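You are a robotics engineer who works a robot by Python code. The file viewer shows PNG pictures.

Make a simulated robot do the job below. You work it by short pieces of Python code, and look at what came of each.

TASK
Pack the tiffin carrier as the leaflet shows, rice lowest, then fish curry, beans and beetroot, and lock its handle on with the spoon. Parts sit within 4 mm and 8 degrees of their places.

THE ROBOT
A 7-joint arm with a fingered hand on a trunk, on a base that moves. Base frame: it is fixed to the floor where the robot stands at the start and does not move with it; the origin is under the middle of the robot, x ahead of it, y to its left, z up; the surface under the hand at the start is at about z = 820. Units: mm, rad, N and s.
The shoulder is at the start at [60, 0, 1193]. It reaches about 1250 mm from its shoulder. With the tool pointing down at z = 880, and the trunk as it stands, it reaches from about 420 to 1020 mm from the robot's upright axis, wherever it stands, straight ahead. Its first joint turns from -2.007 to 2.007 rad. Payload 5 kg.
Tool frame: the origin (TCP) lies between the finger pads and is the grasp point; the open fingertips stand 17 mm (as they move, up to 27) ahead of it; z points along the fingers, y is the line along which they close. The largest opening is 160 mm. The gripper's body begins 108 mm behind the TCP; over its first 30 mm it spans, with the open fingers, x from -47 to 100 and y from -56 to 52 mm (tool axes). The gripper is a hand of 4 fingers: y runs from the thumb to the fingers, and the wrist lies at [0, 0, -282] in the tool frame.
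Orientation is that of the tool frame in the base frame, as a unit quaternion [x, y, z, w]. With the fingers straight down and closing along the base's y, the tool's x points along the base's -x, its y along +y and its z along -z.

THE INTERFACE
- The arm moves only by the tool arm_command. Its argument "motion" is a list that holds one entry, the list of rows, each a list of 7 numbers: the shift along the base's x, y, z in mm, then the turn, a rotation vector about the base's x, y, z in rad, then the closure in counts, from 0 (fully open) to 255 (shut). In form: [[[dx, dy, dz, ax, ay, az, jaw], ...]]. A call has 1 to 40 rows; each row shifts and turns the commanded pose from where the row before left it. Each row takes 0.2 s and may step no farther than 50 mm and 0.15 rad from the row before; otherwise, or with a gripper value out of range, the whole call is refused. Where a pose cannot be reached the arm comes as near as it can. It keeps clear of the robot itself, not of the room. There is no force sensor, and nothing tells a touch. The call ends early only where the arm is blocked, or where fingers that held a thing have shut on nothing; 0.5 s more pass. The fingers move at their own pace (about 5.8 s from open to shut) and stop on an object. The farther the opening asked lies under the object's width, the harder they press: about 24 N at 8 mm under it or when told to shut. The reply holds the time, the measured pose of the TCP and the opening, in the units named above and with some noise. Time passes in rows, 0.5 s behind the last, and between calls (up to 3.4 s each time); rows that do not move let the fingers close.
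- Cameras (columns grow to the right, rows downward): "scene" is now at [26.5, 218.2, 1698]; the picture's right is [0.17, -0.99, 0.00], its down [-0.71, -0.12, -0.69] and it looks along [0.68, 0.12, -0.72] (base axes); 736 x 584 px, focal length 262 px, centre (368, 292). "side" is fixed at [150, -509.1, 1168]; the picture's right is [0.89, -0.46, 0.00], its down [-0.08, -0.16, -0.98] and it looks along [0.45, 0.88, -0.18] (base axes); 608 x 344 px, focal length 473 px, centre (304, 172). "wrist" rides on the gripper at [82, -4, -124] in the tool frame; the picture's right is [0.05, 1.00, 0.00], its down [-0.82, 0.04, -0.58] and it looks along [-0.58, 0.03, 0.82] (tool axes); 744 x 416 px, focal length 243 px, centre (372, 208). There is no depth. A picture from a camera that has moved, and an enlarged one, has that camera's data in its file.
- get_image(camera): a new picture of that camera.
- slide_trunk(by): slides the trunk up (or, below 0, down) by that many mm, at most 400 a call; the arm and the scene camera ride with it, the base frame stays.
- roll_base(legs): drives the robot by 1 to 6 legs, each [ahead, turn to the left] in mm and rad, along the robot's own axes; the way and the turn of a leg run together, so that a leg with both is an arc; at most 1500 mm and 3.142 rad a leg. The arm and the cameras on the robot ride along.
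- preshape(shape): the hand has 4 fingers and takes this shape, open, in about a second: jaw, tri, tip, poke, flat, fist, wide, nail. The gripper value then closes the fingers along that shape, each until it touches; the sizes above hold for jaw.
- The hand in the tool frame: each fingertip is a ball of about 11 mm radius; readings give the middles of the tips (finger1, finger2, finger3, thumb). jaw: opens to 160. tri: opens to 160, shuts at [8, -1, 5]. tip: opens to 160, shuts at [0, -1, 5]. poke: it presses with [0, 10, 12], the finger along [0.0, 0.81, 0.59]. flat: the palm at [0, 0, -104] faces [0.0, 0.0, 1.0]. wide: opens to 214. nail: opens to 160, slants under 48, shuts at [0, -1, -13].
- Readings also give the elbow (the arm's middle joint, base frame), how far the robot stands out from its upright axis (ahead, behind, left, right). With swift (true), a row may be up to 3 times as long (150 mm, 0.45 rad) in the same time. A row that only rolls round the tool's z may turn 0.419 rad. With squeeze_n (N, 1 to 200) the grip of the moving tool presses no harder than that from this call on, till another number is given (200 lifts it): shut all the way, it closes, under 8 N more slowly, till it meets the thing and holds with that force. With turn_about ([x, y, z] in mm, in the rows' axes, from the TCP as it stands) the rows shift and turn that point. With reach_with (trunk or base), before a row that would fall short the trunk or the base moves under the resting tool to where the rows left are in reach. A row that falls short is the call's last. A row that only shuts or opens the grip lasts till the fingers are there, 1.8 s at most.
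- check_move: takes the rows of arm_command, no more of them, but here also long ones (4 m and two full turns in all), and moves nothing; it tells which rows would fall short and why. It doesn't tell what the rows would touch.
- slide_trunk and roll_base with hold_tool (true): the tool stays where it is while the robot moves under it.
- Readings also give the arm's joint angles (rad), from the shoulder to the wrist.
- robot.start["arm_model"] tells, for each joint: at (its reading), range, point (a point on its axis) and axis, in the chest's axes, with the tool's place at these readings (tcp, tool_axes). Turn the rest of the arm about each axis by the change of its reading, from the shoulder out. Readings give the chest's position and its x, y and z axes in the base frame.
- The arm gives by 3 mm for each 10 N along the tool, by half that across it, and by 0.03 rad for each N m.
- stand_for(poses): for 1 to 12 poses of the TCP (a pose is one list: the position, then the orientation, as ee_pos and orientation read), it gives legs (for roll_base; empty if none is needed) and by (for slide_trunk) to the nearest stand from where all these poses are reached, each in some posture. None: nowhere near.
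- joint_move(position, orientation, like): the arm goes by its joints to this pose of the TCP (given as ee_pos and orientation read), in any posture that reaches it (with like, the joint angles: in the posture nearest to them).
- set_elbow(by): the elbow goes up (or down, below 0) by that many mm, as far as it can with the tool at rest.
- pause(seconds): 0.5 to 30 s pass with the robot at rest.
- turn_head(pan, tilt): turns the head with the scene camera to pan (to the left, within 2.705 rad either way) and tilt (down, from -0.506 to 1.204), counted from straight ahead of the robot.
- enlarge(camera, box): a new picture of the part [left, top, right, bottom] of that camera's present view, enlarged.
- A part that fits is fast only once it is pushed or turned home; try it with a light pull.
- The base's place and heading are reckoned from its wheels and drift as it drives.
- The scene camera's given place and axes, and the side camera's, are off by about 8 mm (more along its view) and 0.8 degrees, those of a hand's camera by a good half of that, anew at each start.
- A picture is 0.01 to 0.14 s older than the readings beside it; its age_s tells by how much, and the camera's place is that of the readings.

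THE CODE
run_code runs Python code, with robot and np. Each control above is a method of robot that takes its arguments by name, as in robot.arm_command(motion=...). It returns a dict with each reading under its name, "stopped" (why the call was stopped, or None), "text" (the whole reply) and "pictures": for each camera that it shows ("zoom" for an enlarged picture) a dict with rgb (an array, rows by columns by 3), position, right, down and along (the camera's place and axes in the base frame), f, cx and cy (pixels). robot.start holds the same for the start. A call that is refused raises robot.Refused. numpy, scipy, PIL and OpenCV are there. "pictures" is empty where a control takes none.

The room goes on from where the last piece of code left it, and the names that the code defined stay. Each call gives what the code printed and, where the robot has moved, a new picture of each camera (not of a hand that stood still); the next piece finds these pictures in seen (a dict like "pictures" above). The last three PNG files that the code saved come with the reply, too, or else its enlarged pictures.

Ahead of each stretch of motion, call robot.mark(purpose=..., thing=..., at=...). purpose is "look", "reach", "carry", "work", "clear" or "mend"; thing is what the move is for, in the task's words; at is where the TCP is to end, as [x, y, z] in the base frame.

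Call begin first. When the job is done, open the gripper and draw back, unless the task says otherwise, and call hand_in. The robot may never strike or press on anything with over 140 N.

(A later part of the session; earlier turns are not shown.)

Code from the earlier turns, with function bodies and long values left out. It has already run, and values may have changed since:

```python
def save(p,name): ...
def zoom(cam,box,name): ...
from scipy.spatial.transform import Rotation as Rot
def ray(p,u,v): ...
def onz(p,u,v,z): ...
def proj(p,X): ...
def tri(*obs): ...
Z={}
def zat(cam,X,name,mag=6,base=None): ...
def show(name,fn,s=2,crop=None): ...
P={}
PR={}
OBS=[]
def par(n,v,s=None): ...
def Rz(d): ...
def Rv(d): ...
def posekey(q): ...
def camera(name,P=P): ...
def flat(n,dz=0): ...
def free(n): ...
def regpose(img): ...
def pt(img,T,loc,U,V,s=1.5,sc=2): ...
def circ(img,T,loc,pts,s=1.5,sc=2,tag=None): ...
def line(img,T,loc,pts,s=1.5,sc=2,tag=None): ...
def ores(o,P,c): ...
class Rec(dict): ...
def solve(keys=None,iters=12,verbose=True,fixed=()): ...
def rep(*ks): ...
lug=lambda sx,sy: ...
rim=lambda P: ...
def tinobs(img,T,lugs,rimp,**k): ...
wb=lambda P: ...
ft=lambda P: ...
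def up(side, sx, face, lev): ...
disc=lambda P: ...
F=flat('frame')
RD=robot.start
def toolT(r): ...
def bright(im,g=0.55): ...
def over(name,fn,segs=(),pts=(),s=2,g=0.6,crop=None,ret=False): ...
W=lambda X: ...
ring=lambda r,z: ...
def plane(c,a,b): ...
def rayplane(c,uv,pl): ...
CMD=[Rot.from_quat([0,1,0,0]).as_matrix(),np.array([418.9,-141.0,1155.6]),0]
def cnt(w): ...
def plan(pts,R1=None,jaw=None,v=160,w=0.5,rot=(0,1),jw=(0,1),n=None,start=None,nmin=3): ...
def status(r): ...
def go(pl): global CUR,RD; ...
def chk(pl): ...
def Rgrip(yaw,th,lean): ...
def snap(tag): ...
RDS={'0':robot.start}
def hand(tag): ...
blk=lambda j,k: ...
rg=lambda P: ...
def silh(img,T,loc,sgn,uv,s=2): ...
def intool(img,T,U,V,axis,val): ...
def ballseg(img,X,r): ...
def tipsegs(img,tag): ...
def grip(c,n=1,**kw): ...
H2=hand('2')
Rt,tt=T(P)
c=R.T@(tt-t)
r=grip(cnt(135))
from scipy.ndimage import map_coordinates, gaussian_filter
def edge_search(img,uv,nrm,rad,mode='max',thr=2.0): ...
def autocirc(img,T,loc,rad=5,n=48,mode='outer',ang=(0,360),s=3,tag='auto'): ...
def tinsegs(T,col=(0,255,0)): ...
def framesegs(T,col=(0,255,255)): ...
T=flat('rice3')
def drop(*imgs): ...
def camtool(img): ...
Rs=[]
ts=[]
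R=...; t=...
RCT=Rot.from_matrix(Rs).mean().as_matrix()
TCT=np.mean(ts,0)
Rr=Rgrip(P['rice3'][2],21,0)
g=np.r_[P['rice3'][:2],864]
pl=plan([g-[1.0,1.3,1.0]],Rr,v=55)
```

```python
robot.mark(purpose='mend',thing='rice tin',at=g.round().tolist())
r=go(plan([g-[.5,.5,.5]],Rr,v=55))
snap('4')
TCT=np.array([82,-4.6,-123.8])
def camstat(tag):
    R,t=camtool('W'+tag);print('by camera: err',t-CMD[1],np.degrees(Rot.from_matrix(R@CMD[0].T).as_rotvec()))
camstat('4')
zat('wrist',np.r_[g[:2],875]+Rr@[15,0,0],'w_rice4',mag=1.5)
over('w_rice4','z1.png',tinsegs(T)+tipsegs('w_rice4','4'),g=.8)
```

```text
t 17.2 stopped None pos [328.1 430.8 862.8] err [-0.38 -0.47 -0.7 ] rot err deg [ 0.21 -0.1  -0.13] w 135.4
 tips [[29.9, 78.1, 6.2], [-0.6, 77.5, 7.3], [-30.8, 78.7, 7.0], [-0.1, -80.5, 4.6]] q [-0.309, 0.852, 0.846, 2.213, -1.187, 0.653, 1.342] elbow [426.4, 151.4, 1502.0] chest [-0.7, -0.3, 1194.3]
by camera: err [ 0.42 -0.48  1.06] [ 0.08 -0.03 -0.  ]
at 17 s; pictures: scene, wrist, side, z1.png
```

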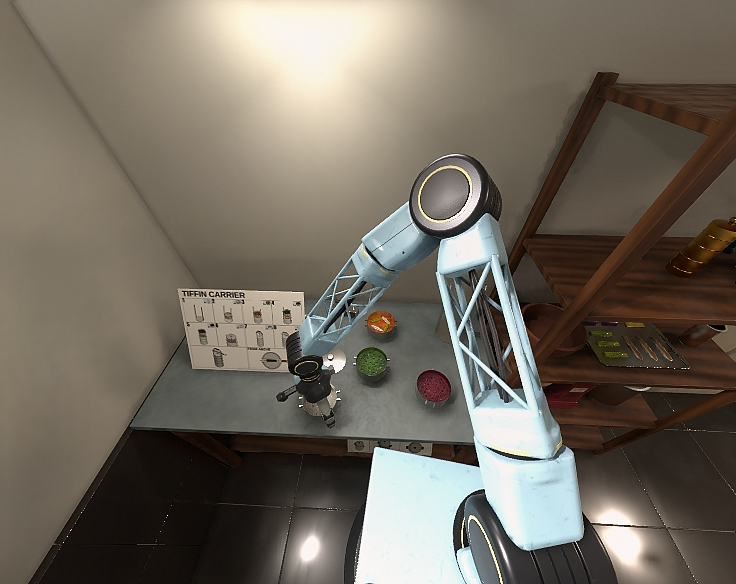

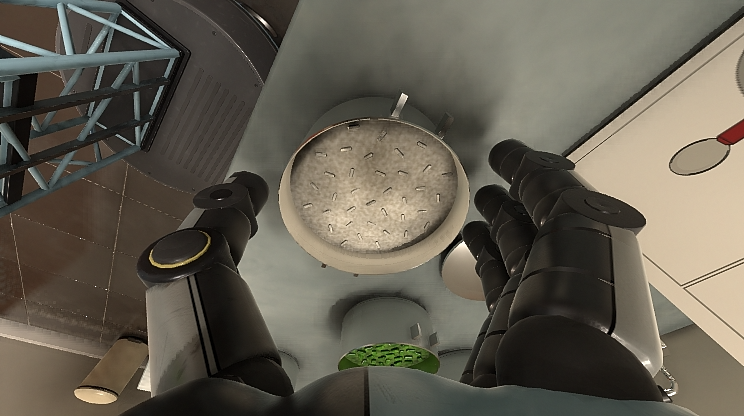

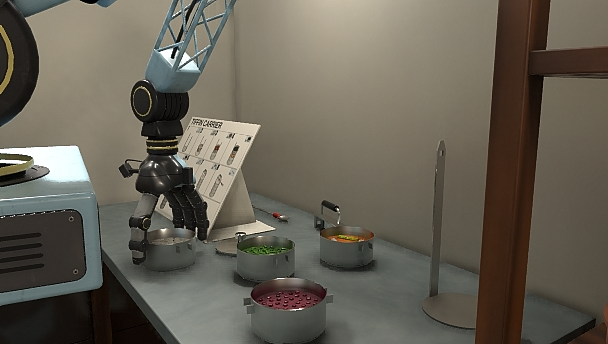

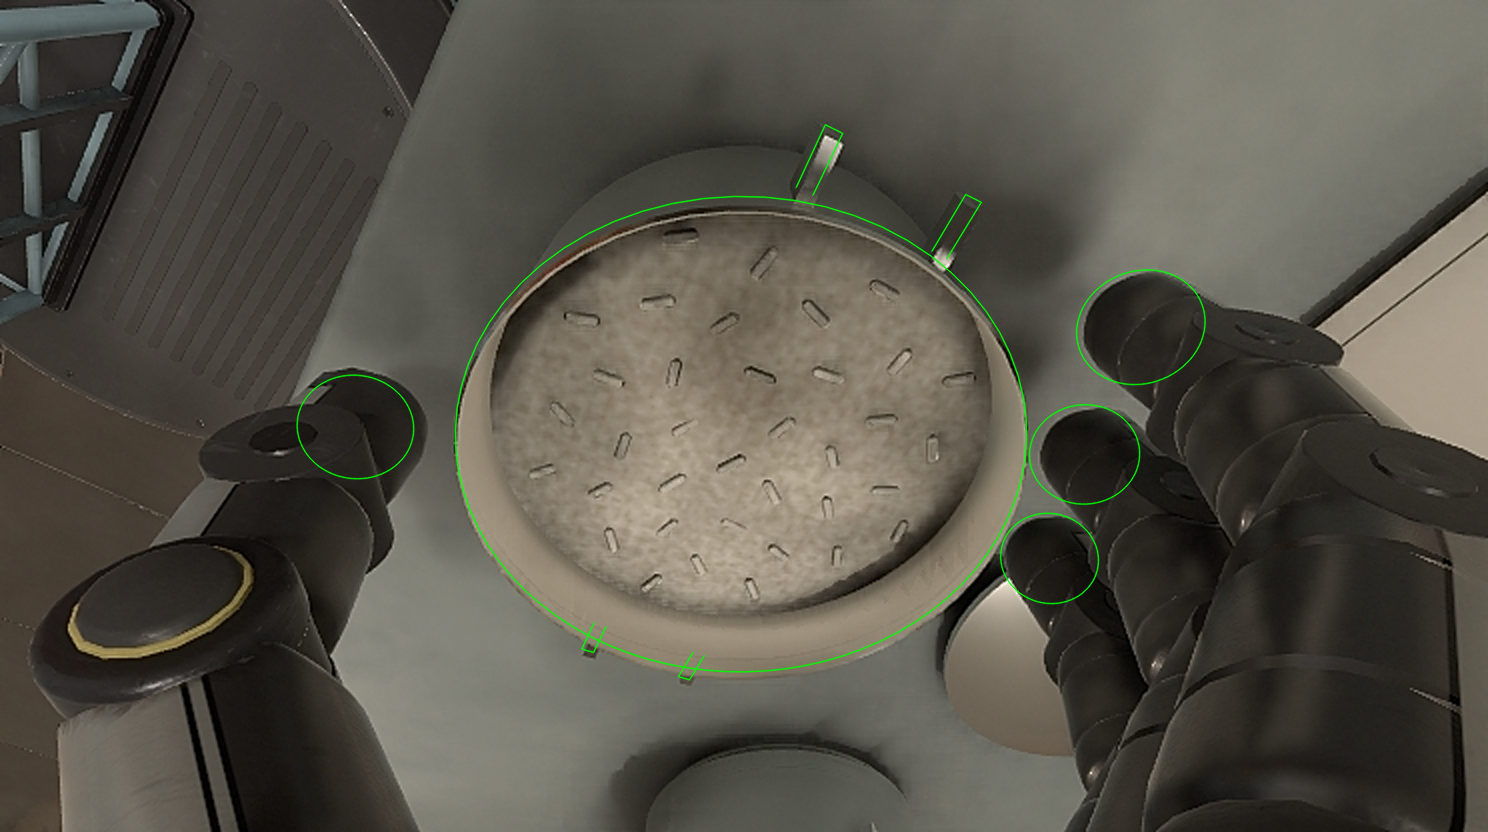

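```python
zat('side',[329,432,890],'d_rice4',mag=4.5);zat('scene',[329,432,890],'s_rice4',mag=7)
tinobs('w_rice4',T,{(-1,1):(833,139),(-1,-1):(589,657),(1,-1):(686,684)},[(740,211),(453,460),(1027,460),(735,681)])
for k in PR:
    if k.startswith('n_wrist') or k.startswith('h_'): PR[k]=(np.zeros(6),np.array([.8,.8,.8,.13,.13,.13]))
solve(verbose=False)
autocirc('w_rice4',T,rim,3,n=24)
solve(verbose=6);rep('rice3','frame','c_wrist','tin',*[k for k in P if k.startswith('n_w') or k.startswith('h_')])
over('d_rice4','z1.png',tinsegs(T)+tipsegs('d_rice4','4'),g=.8);over('s_rice4','z2.png',tinsegs(T)+tipsegs('s_rice4','4'),g=.8)
```

```text
{'d_rice2': (0.45, 0.6), 'w_rice2': (0.83, 1.5), 'w_rice3': (1.28, 2.8), 's_rice3': (1.07, 3.7), 'd_rice3': (1.0, 1.6), 'w_rice4': (0.78, 1.8)}
rice3 [329.02 431.51  19.68] +- [0.72 1.14 0.16]
frame [698.8    0.24   7.32] +- [0.93 0.73 0.17]
c_wrist [ 0.68 -0.9  -3.65  0.17 -0.31  0.13] +- [1.07 1.05 1.3  0.09 0.11 0.12]
tin [55.1  54.41 63.99 12.72  5.23 50.85  5.63] +- [0.1  0.94 0.12 0.06 0.1  1.62 0.96]
n_wrist_337.3_-145.1_1279.5 [-0.1   0.53  0.43  0.05 -0.1  -0.04] +- [0.72 0.69 0.54 0.09 0.09 0.09]
n_wrist_277.2_569.8_1058.1 [ 0.15 -0.13 -0.41 -0.05  0.04  0.01] +- [0.51 0.56 0.49 0.09 0.09 0.09]
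h_0 [ 0.32 -0.21  0.56  0.03  0.08  0.01] +- [0.73 0.73 0.72 0.13 0.13 0.13]
h_1 [ 0.34 -0.02 -0.49 -0.06  0.02 -0.02] +- [0.68 0.76 0.72 0.13 0.12 0.13]
n_wrist_282.1_573.0_988.5 [-0.04 -0.05  0.18  0.02 -0.01 -0.  ] +- [0.57 0.77 0.61 0.12 0.12 0.13]
h_2 [0. 0. 0. 0. 0. 0.] +- None
n_wrist_282.4_572.9_988.5 [ 0.04 -0.76  0.55  0.07  0.07  0.06] +- [0.5  0.52 0.5  0.11 0.11 0.11]
h_4 [0. 0. 0. 0. 0. 0.] +- None
n_wrist_272.0_489.9_988.4 [-0.7   0.57 -0.7   0.02  0.03 -0.06] +- [0.48 0.51 0.48 0.12 0.12 0.11]
at 17 s; pictures: z1.png, z2.png
```

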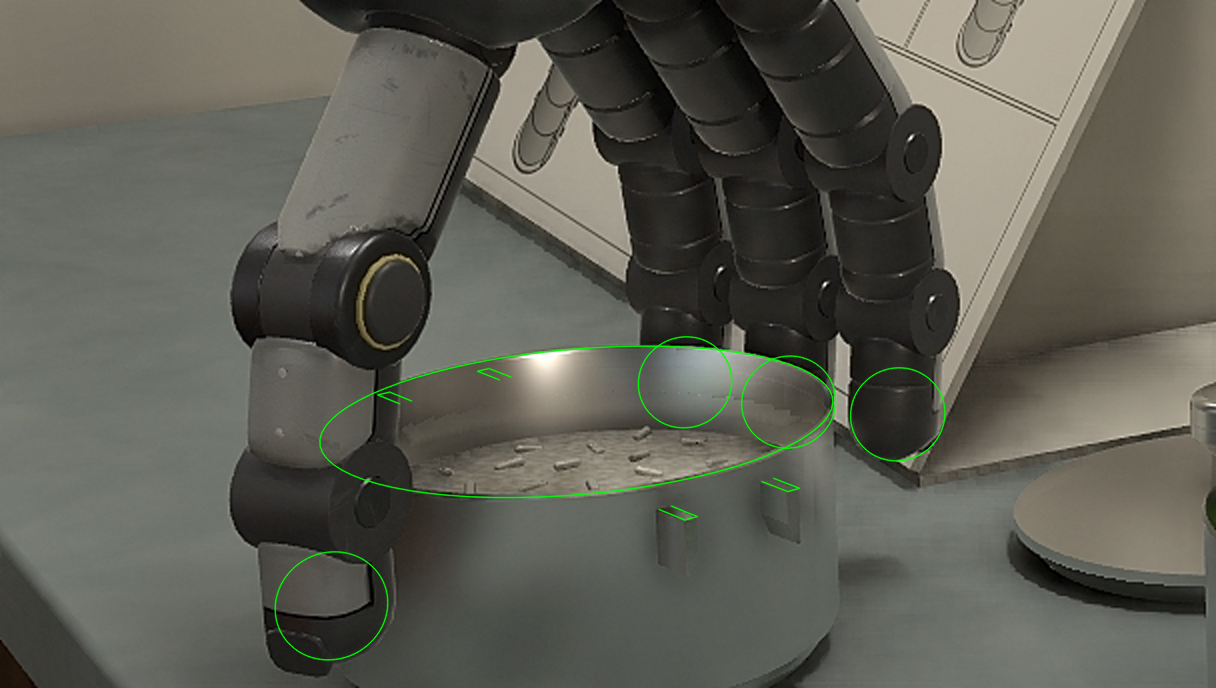

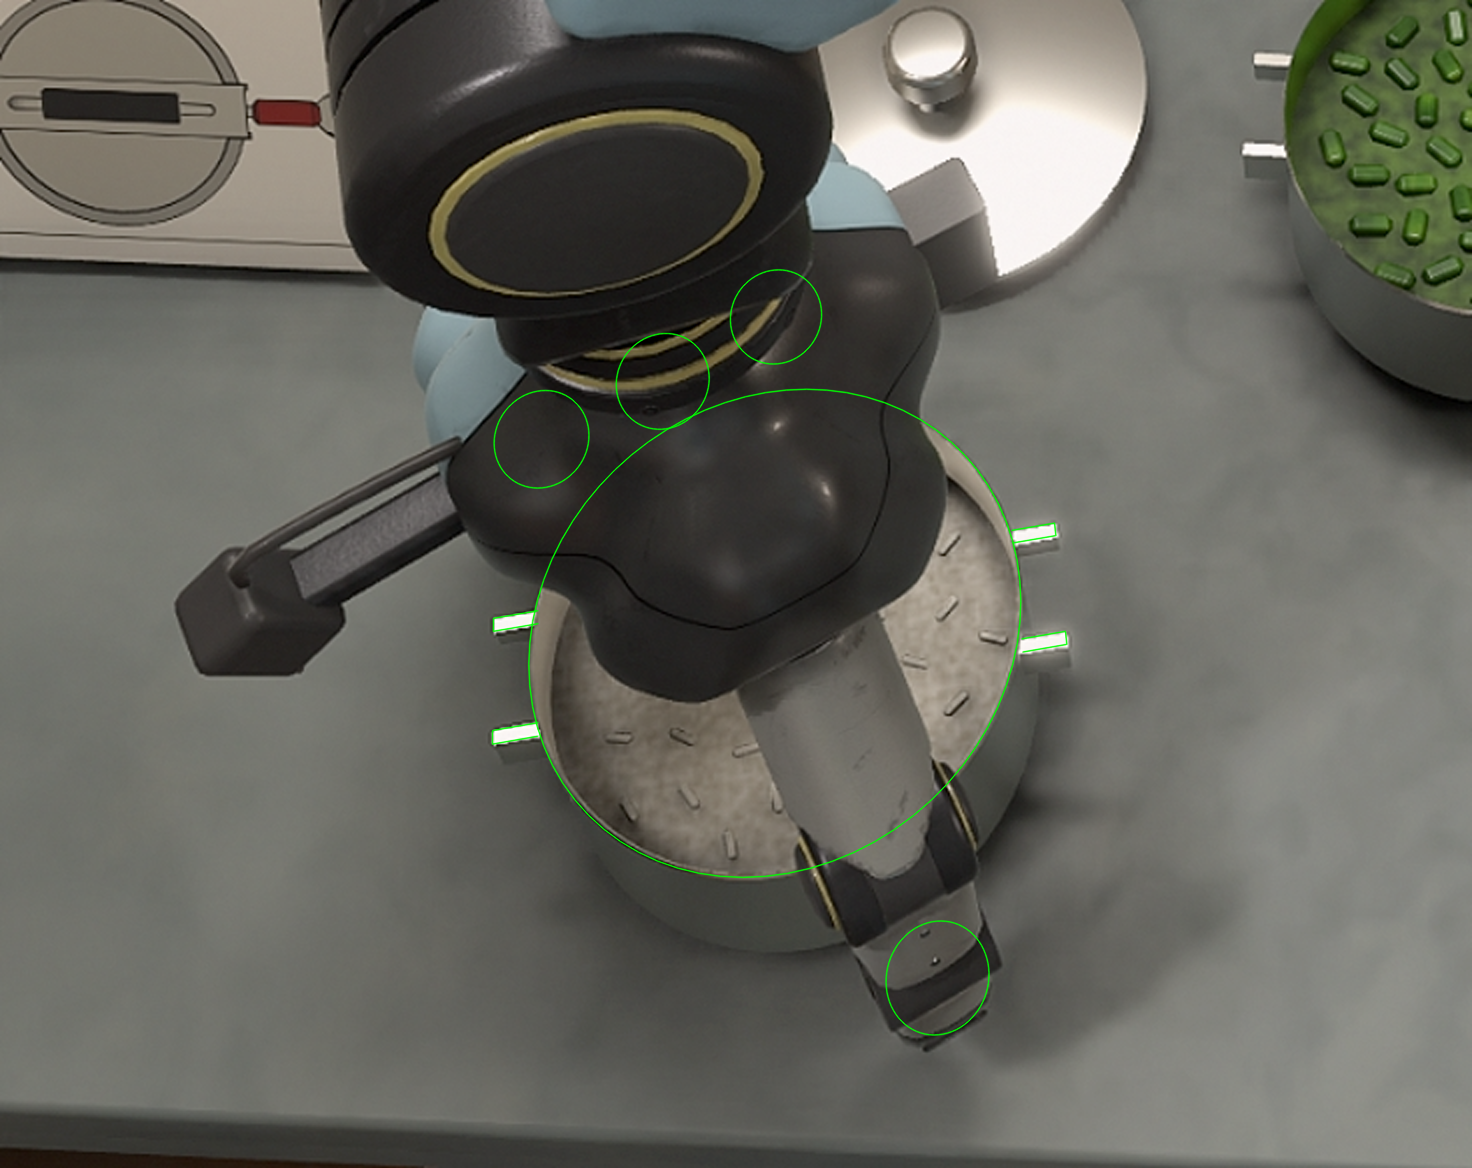

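```python
robot.mark(purpose='reach',thing='rice tin',at=g.round().tolist())
r=grip(cnt(92))
snap('5');camstat('5')
zat('wrist',np.r_[g[:2],875]+Rr@[15,0,0],'w_rice5',mag=1.5);zat('scene',[329,432,890],'s_rice5',mag=7)
over('w_rice5','z1.png',tinsegs(T),g=.8);over('s_rice5','z2.png',tinsegs(T),g=.8,crop=(400,350,1150,1000))
```

```text
t 18.9 stopped None pos [328.5 430.9 862.5] err [ 0.02 -0.37 -1.  ] rot err deg [ 0.21 -0.1  -0.13] w 93.8
 tips [[30.2, 53.9, 6.2], [0.3, 60.7, 5.9], [-29.6, 54.0, 6.5], [0.4, -65.0, 3.7]] q [-0.309, 0.852, 0.846, 2.211, -1.187, 0.653, 1.34] elbow [427.6, 150.2, 1504.6] chest [-0.5, -0.4, 1194.3]
by camera: err [ 0.79 -0.39  0.85] [ 0.05  0.01 -0.05]
at 19 s; pictures: scene, wrist, side, z1.png, z2.png
```

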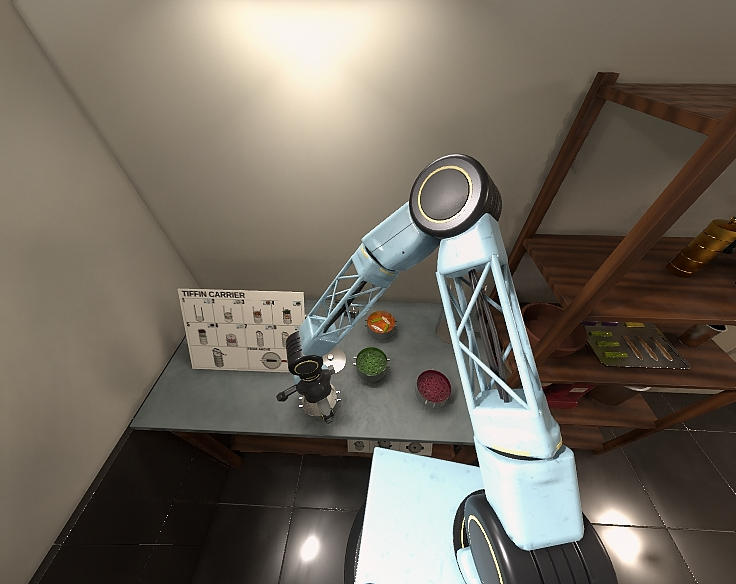

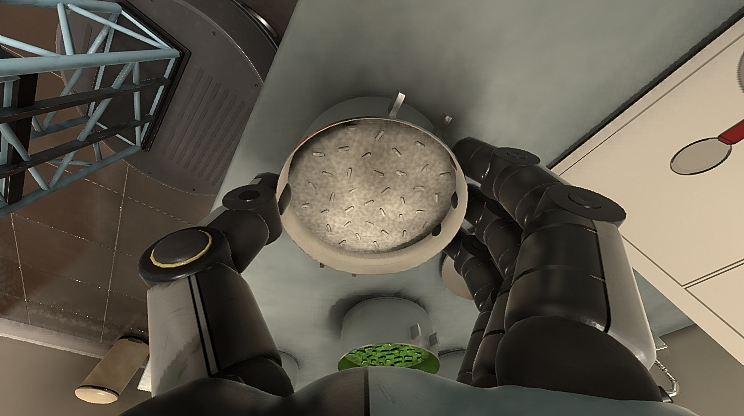

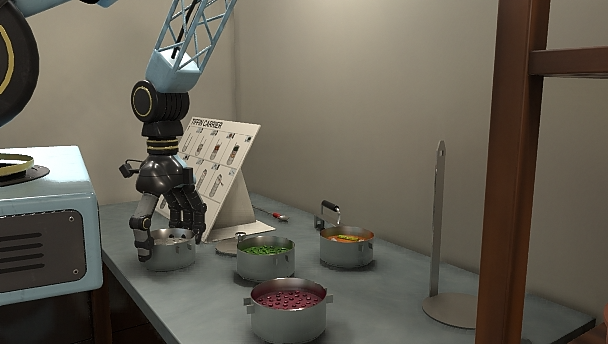

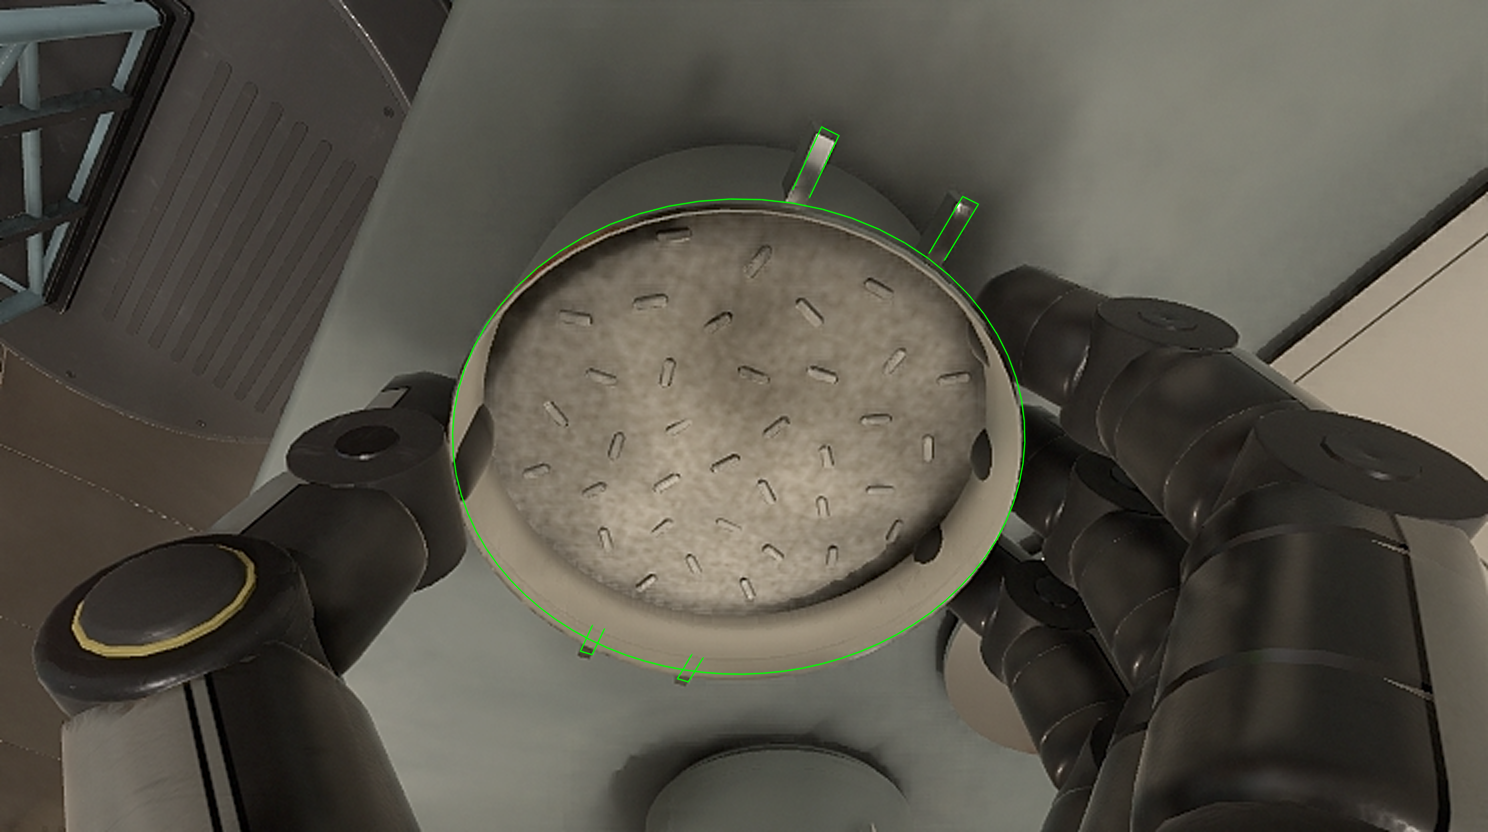

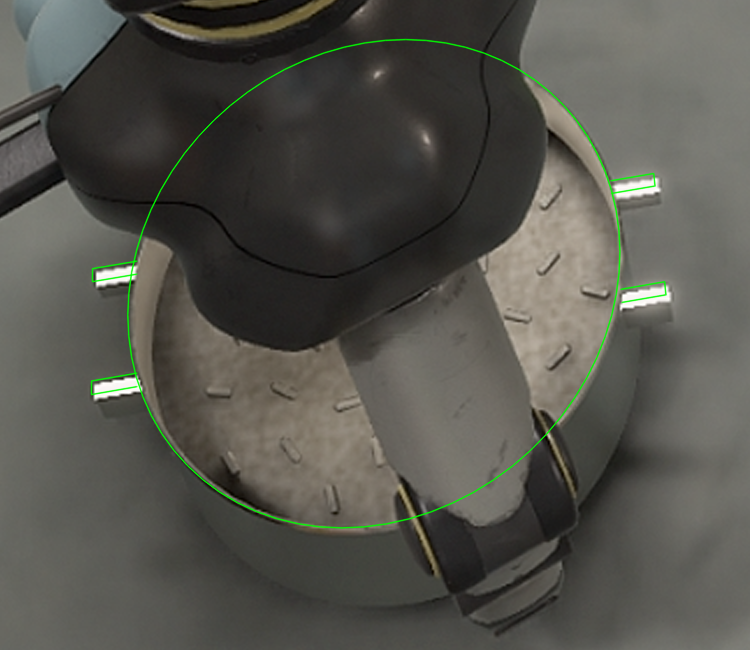

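```python
Rf=Rgrip(P['frame'][2],21,0); fc=P['frame'][:2].copy()
tgt=np.r_[fc,1146]+Rf@[0.8,1.0,0]
pl=plan([CMD[1]+[0,0,150],[470,270,1180],tgt+[-20,25,35],tgt],Rf,v=140,rot=(0.15,0.8))
chk(pl);print(pl['pos'][::2])
robot.mark(purpose='carry',thing='rice tin',at=[699,0,867])
r=go(pl);snap('6');camstat('6')
R,t=toolT(r)
zat('wrist',t+Rf@[25,0,-10],'w_r6',mag=1.3)
zat('side',[695,30,1110],'d_r6',mag=4.5);zat('scene',[699,0,1100],'s_r6',mag=6)
over('w_r6','z1.png',framesegs(F),g=.8);over('d_r6','z2.png',framesegs(F),g=.7);over('s_r6','z3.png',framesegs(F),g=.7)
```

```text
27 every row is in reach
fingertips at the last pose, as now bent (base frame): [[733.0, 53.0, 1140.0], [753.0, 30.0, 1140.0], [761.0, 0.0, 1140.0], [642.0, -30.0, 1142.0]]
[[ 328.48  431.27  863.5 ]
 [ 328.68  431.04  879.07]
 [ 331.46  427.87  922.24]
 [ 342.04  415.82  982.02]
 [ 363.47  391.4  1041.45]
 [ 394.24  356.34 1090.67]
 [ 431.25  314.04 1128.74]
 [ 472.03  267.15 1156.1 ]
 [ 515.1   217.36 1172.8 ]
 [ 559.2   166.18 1179.96]
 [ 603.49  114.62 1179.88]
 [ 646.56   64.23 1174.88]
 [ 680.68   23.94 1163.26]
 [ 697.54    3.61 1148.78]]
t 24.6 stopped None pos [ 695.2    7.4 1148.6] err [-4.1   5.98  2.6 ] rot err deg [ 0.04 -0.16  0.34] w 94.4
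 tips [[30.2, 53.9, 6.2], [0.3, 60.7, 5.9], [-29.6, 54.0, 6.5], [0.0, -66.6, 4.6]] q [0.873, 0.799, 1.342, 1.754, -0.817, 1.276, 0.173] elbow [326.5, -254.4, 1535.8] chest [-2.2, 2.2, 1193.3]
by camera: err [-2.75  7.55  4.16] [-0.04 -0.14  0.49]
at 25 s; pictures: scene, wrist, side, z1.png, z2.png, z3.png
```

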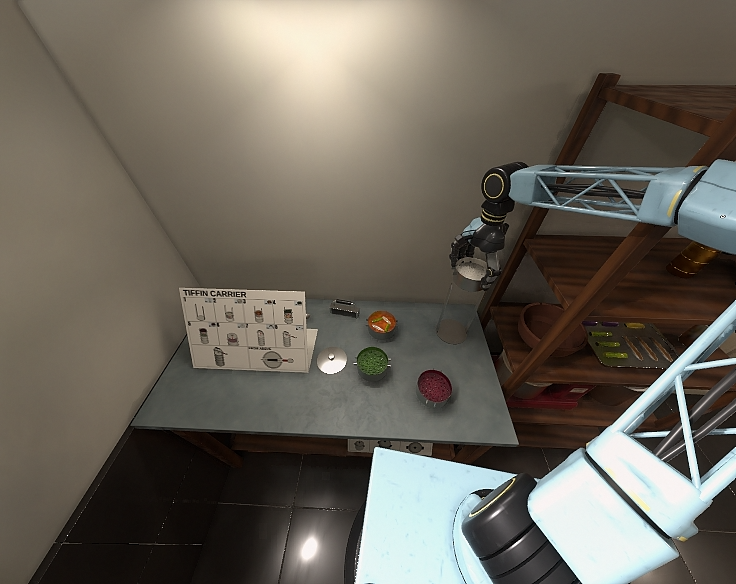

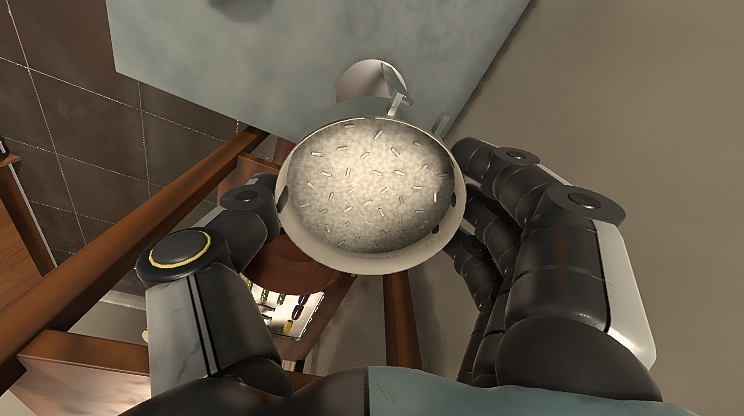

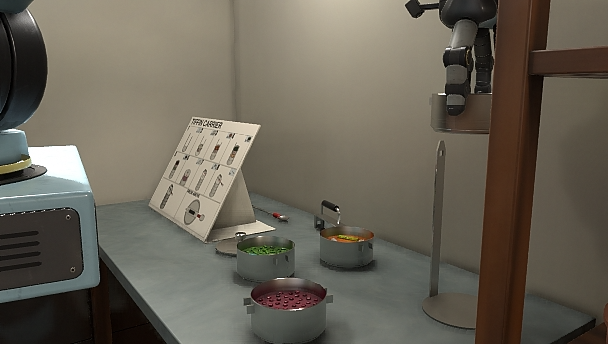

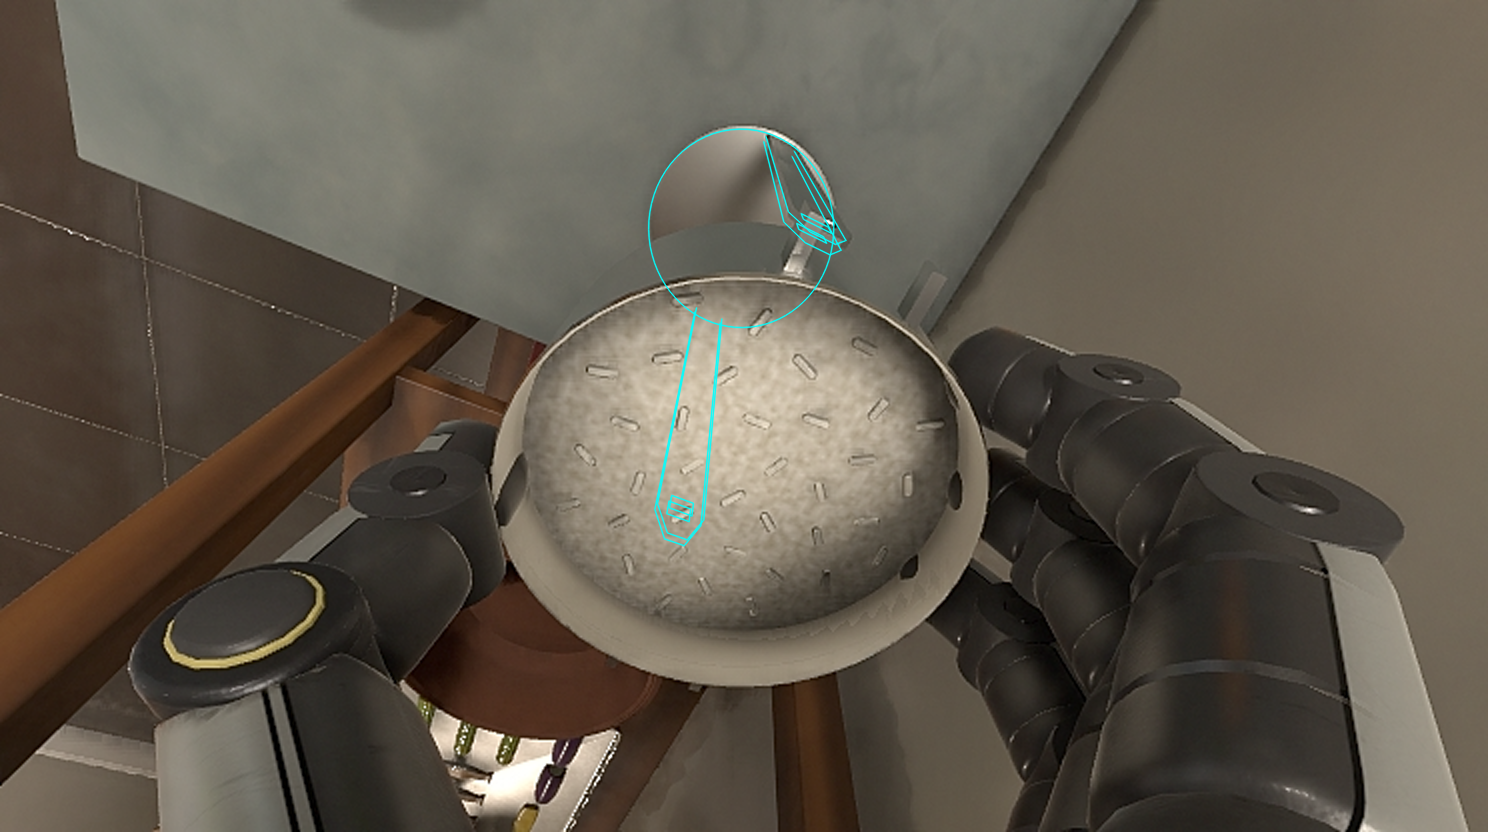

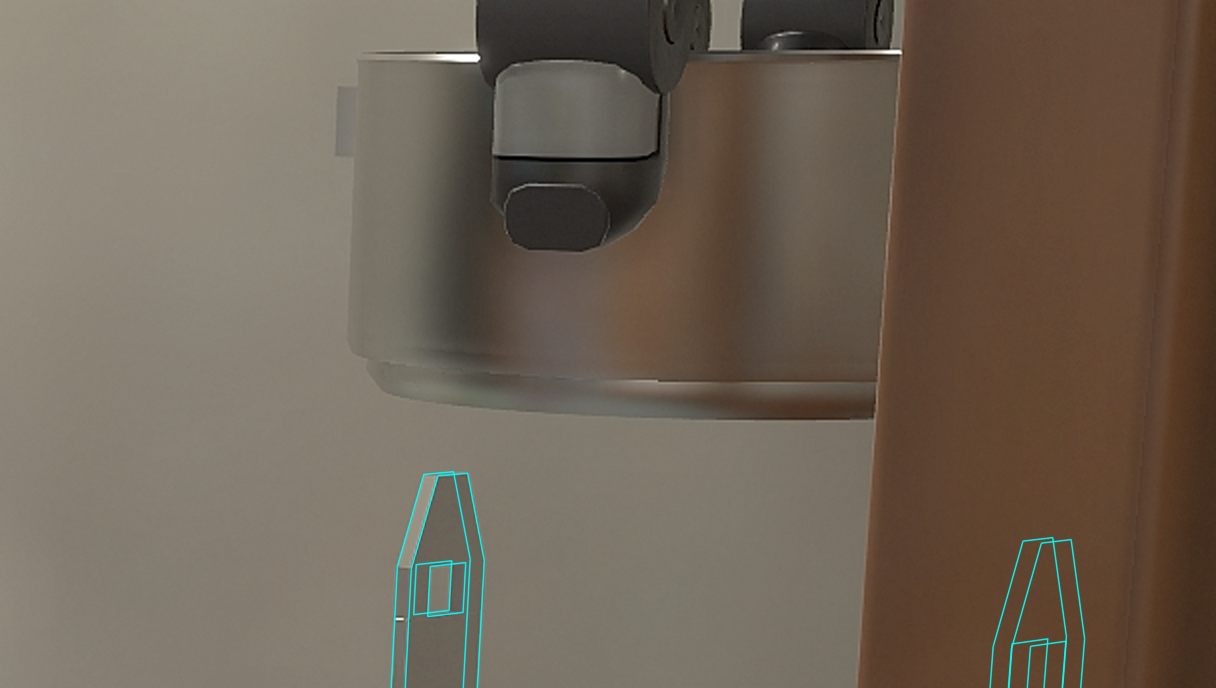

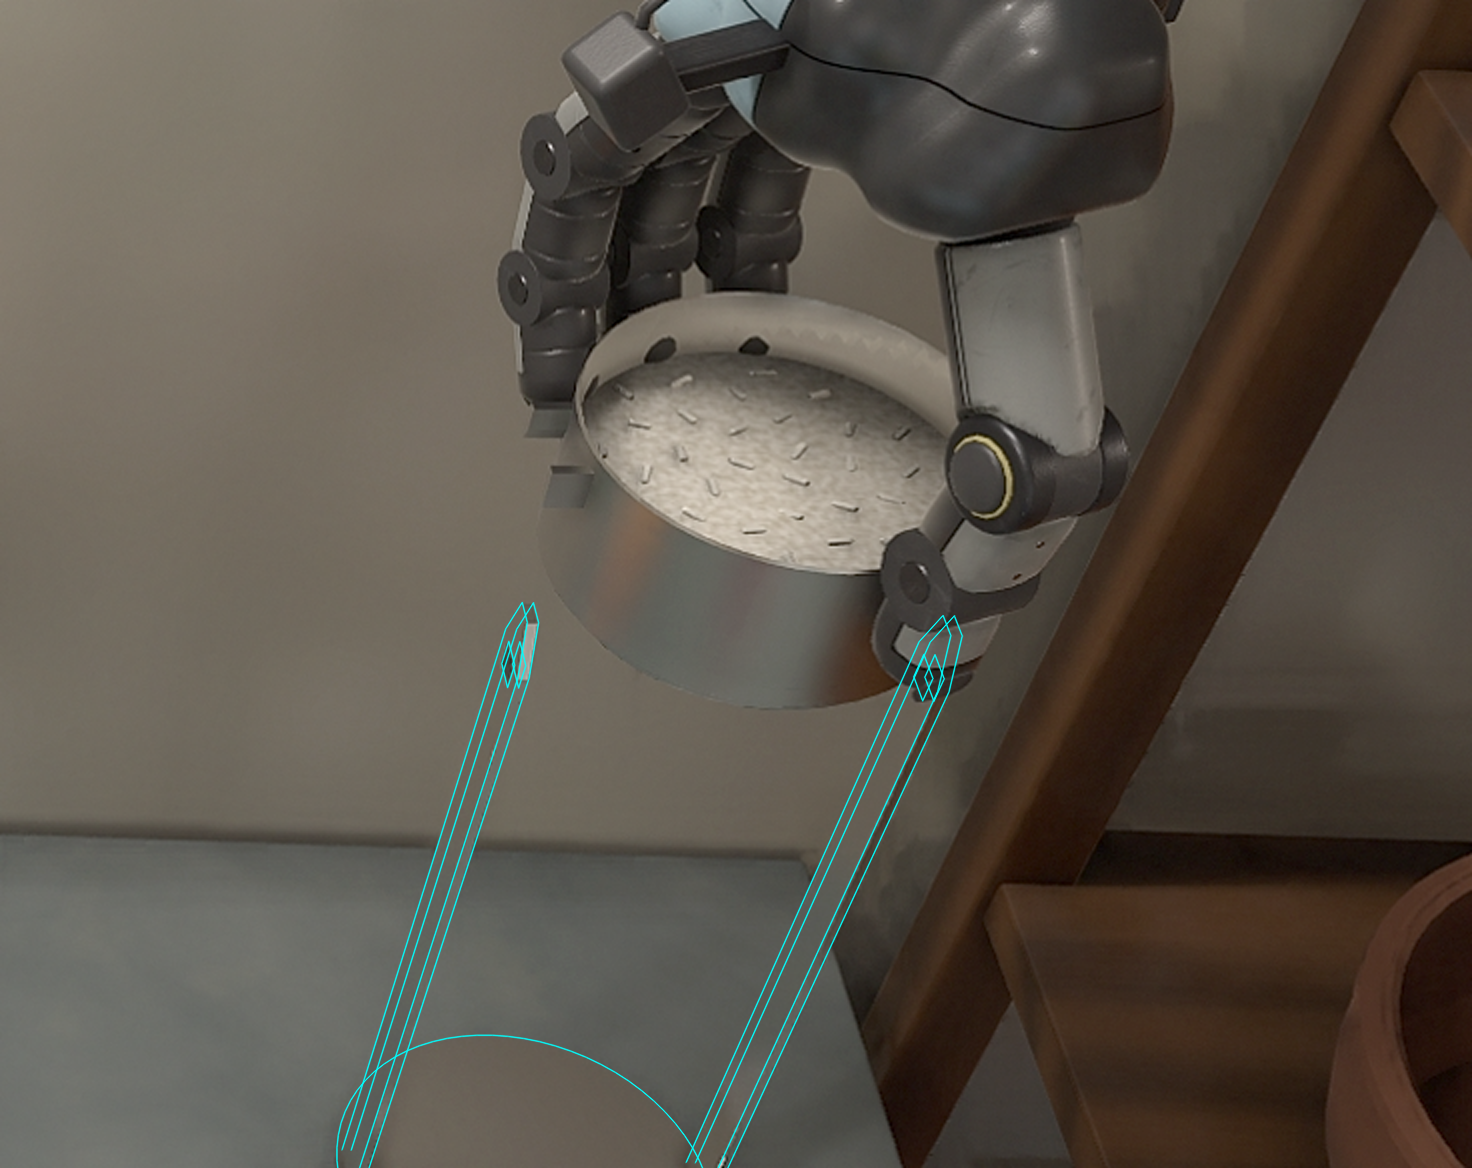

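```python
zat('scene',[520,-200,1450],'s_post6',mag=2.5)
robot.mark(purpose='mend',thing='forearm clear of the shelf',at=CMD[1].round().tolist())
r=robot.set_elbow(by=95);RD=r;status(r);print(r['text'])
snap('7');camstat('7')
show('s_post6','z1.png',s=1)
```

```text
t 26.9 stopped None pos [ 700.9    2.3 1147.2] err [1.6  0.88 1.2 ] rot err deg [-0.1   0.06  0.09] w 94.4
 tips [[30.2, 53.9, 6.2], [0.3, 60.7, 5.9], [-29.6, 54.0, 6.5], [0.0, -66.6, 4.6]] q [0.517, 0.463, 0.682, 1.754, -0.335, 1.044, -0.211] elbow [292.4, -101.8, 1624.7] chest [-0.2, 0.5, 1192.9]
clock: 26.9
ee_pos: [700.9, 2.3, 1147.2]
orientation: [0.512, 0.859, -0.001, 0.0]
gripper_width: 94.4
shape: jaw
fingertips: [[30.2, 53.9, 6.2], [0.3, 60.7, 5.9], [-29.6, 54.0, 6.5], [0.0, -66.6, 4.6]]
joint angles: [0.517, 0.463, 0.682, 1.754, -0.335, 1.044, -0.211]
elbow: [292.4, -101.8, 1624.7]
trunk travel left (down, up): [-548.0, 442.0]
robot x, y, heading: [-1.1, 0.9, -0.006]
stands out: [798.0, 310.0, 350.0, 350.0]
chest position: [-0.2, 0.5, 1192.9]
chest axes: [[1.0, 0.0, -0.0002], [0.0, 1.0, 0.0001], [0.0002, -0.0001, 1.0]]
head pan, tilt: [0.171, 0.805]
by camera: err [1.33 0.87 0.9 ] [-0.17  0.01  0.08]
at 27 s; pictures: scene, wrist, side, z1.png
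```

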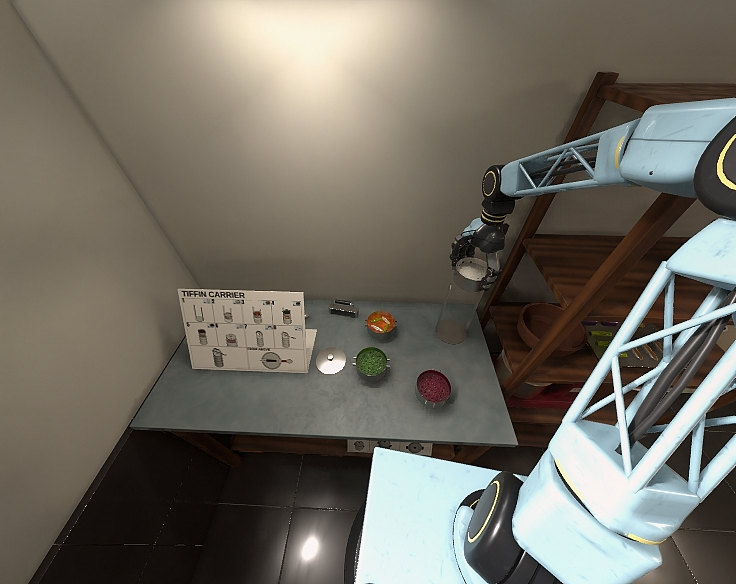

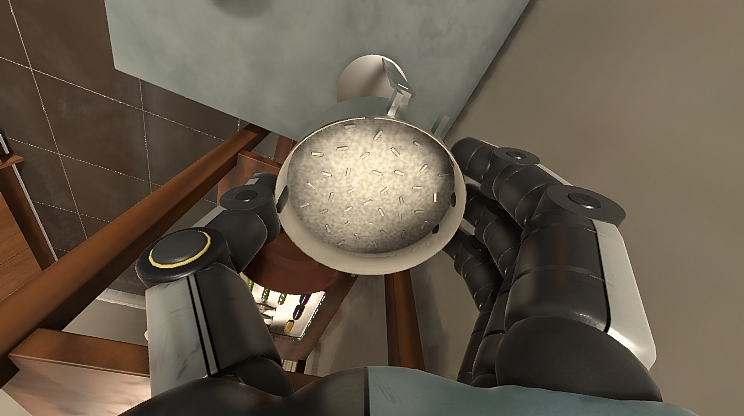

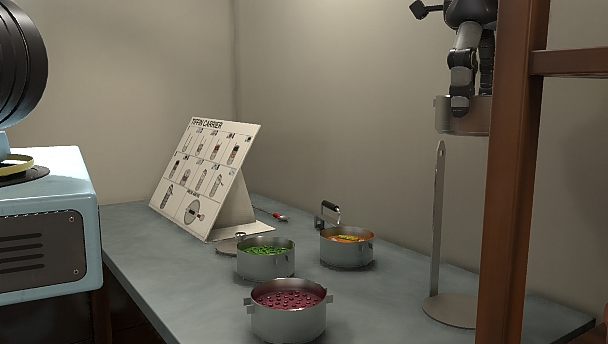

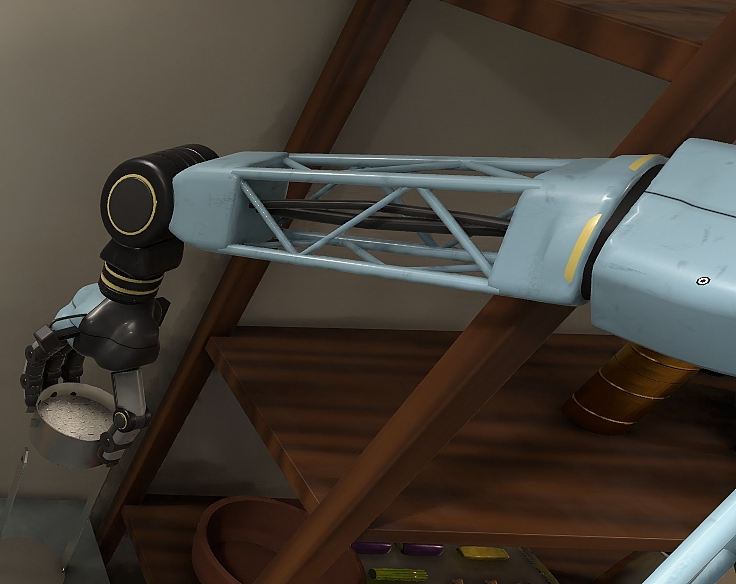

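```python
R,t=toolT(RD)
zat('wrist',t+Rf@[25,0,-10],'w_r7',mag=1.75);zat('wrist',t+Rf@[58,18,20],'w_r7b',mag=4)
zat('side',[695,30,1115],'d_r7',mag=4.5);zat('scene',[699,0,1080],'s_r7',mag=6)
show(bright(Z['w_r7b']['rgb'],.8),'z1.png');show(bright(Z['d_r7']['rgb'],.7),'z2.png');show(bright(Z['s_r7']['rgb'],.7),'z3.png')
```

```text
at 27 s; pictures: z1.png, z2.png, z3.png
```

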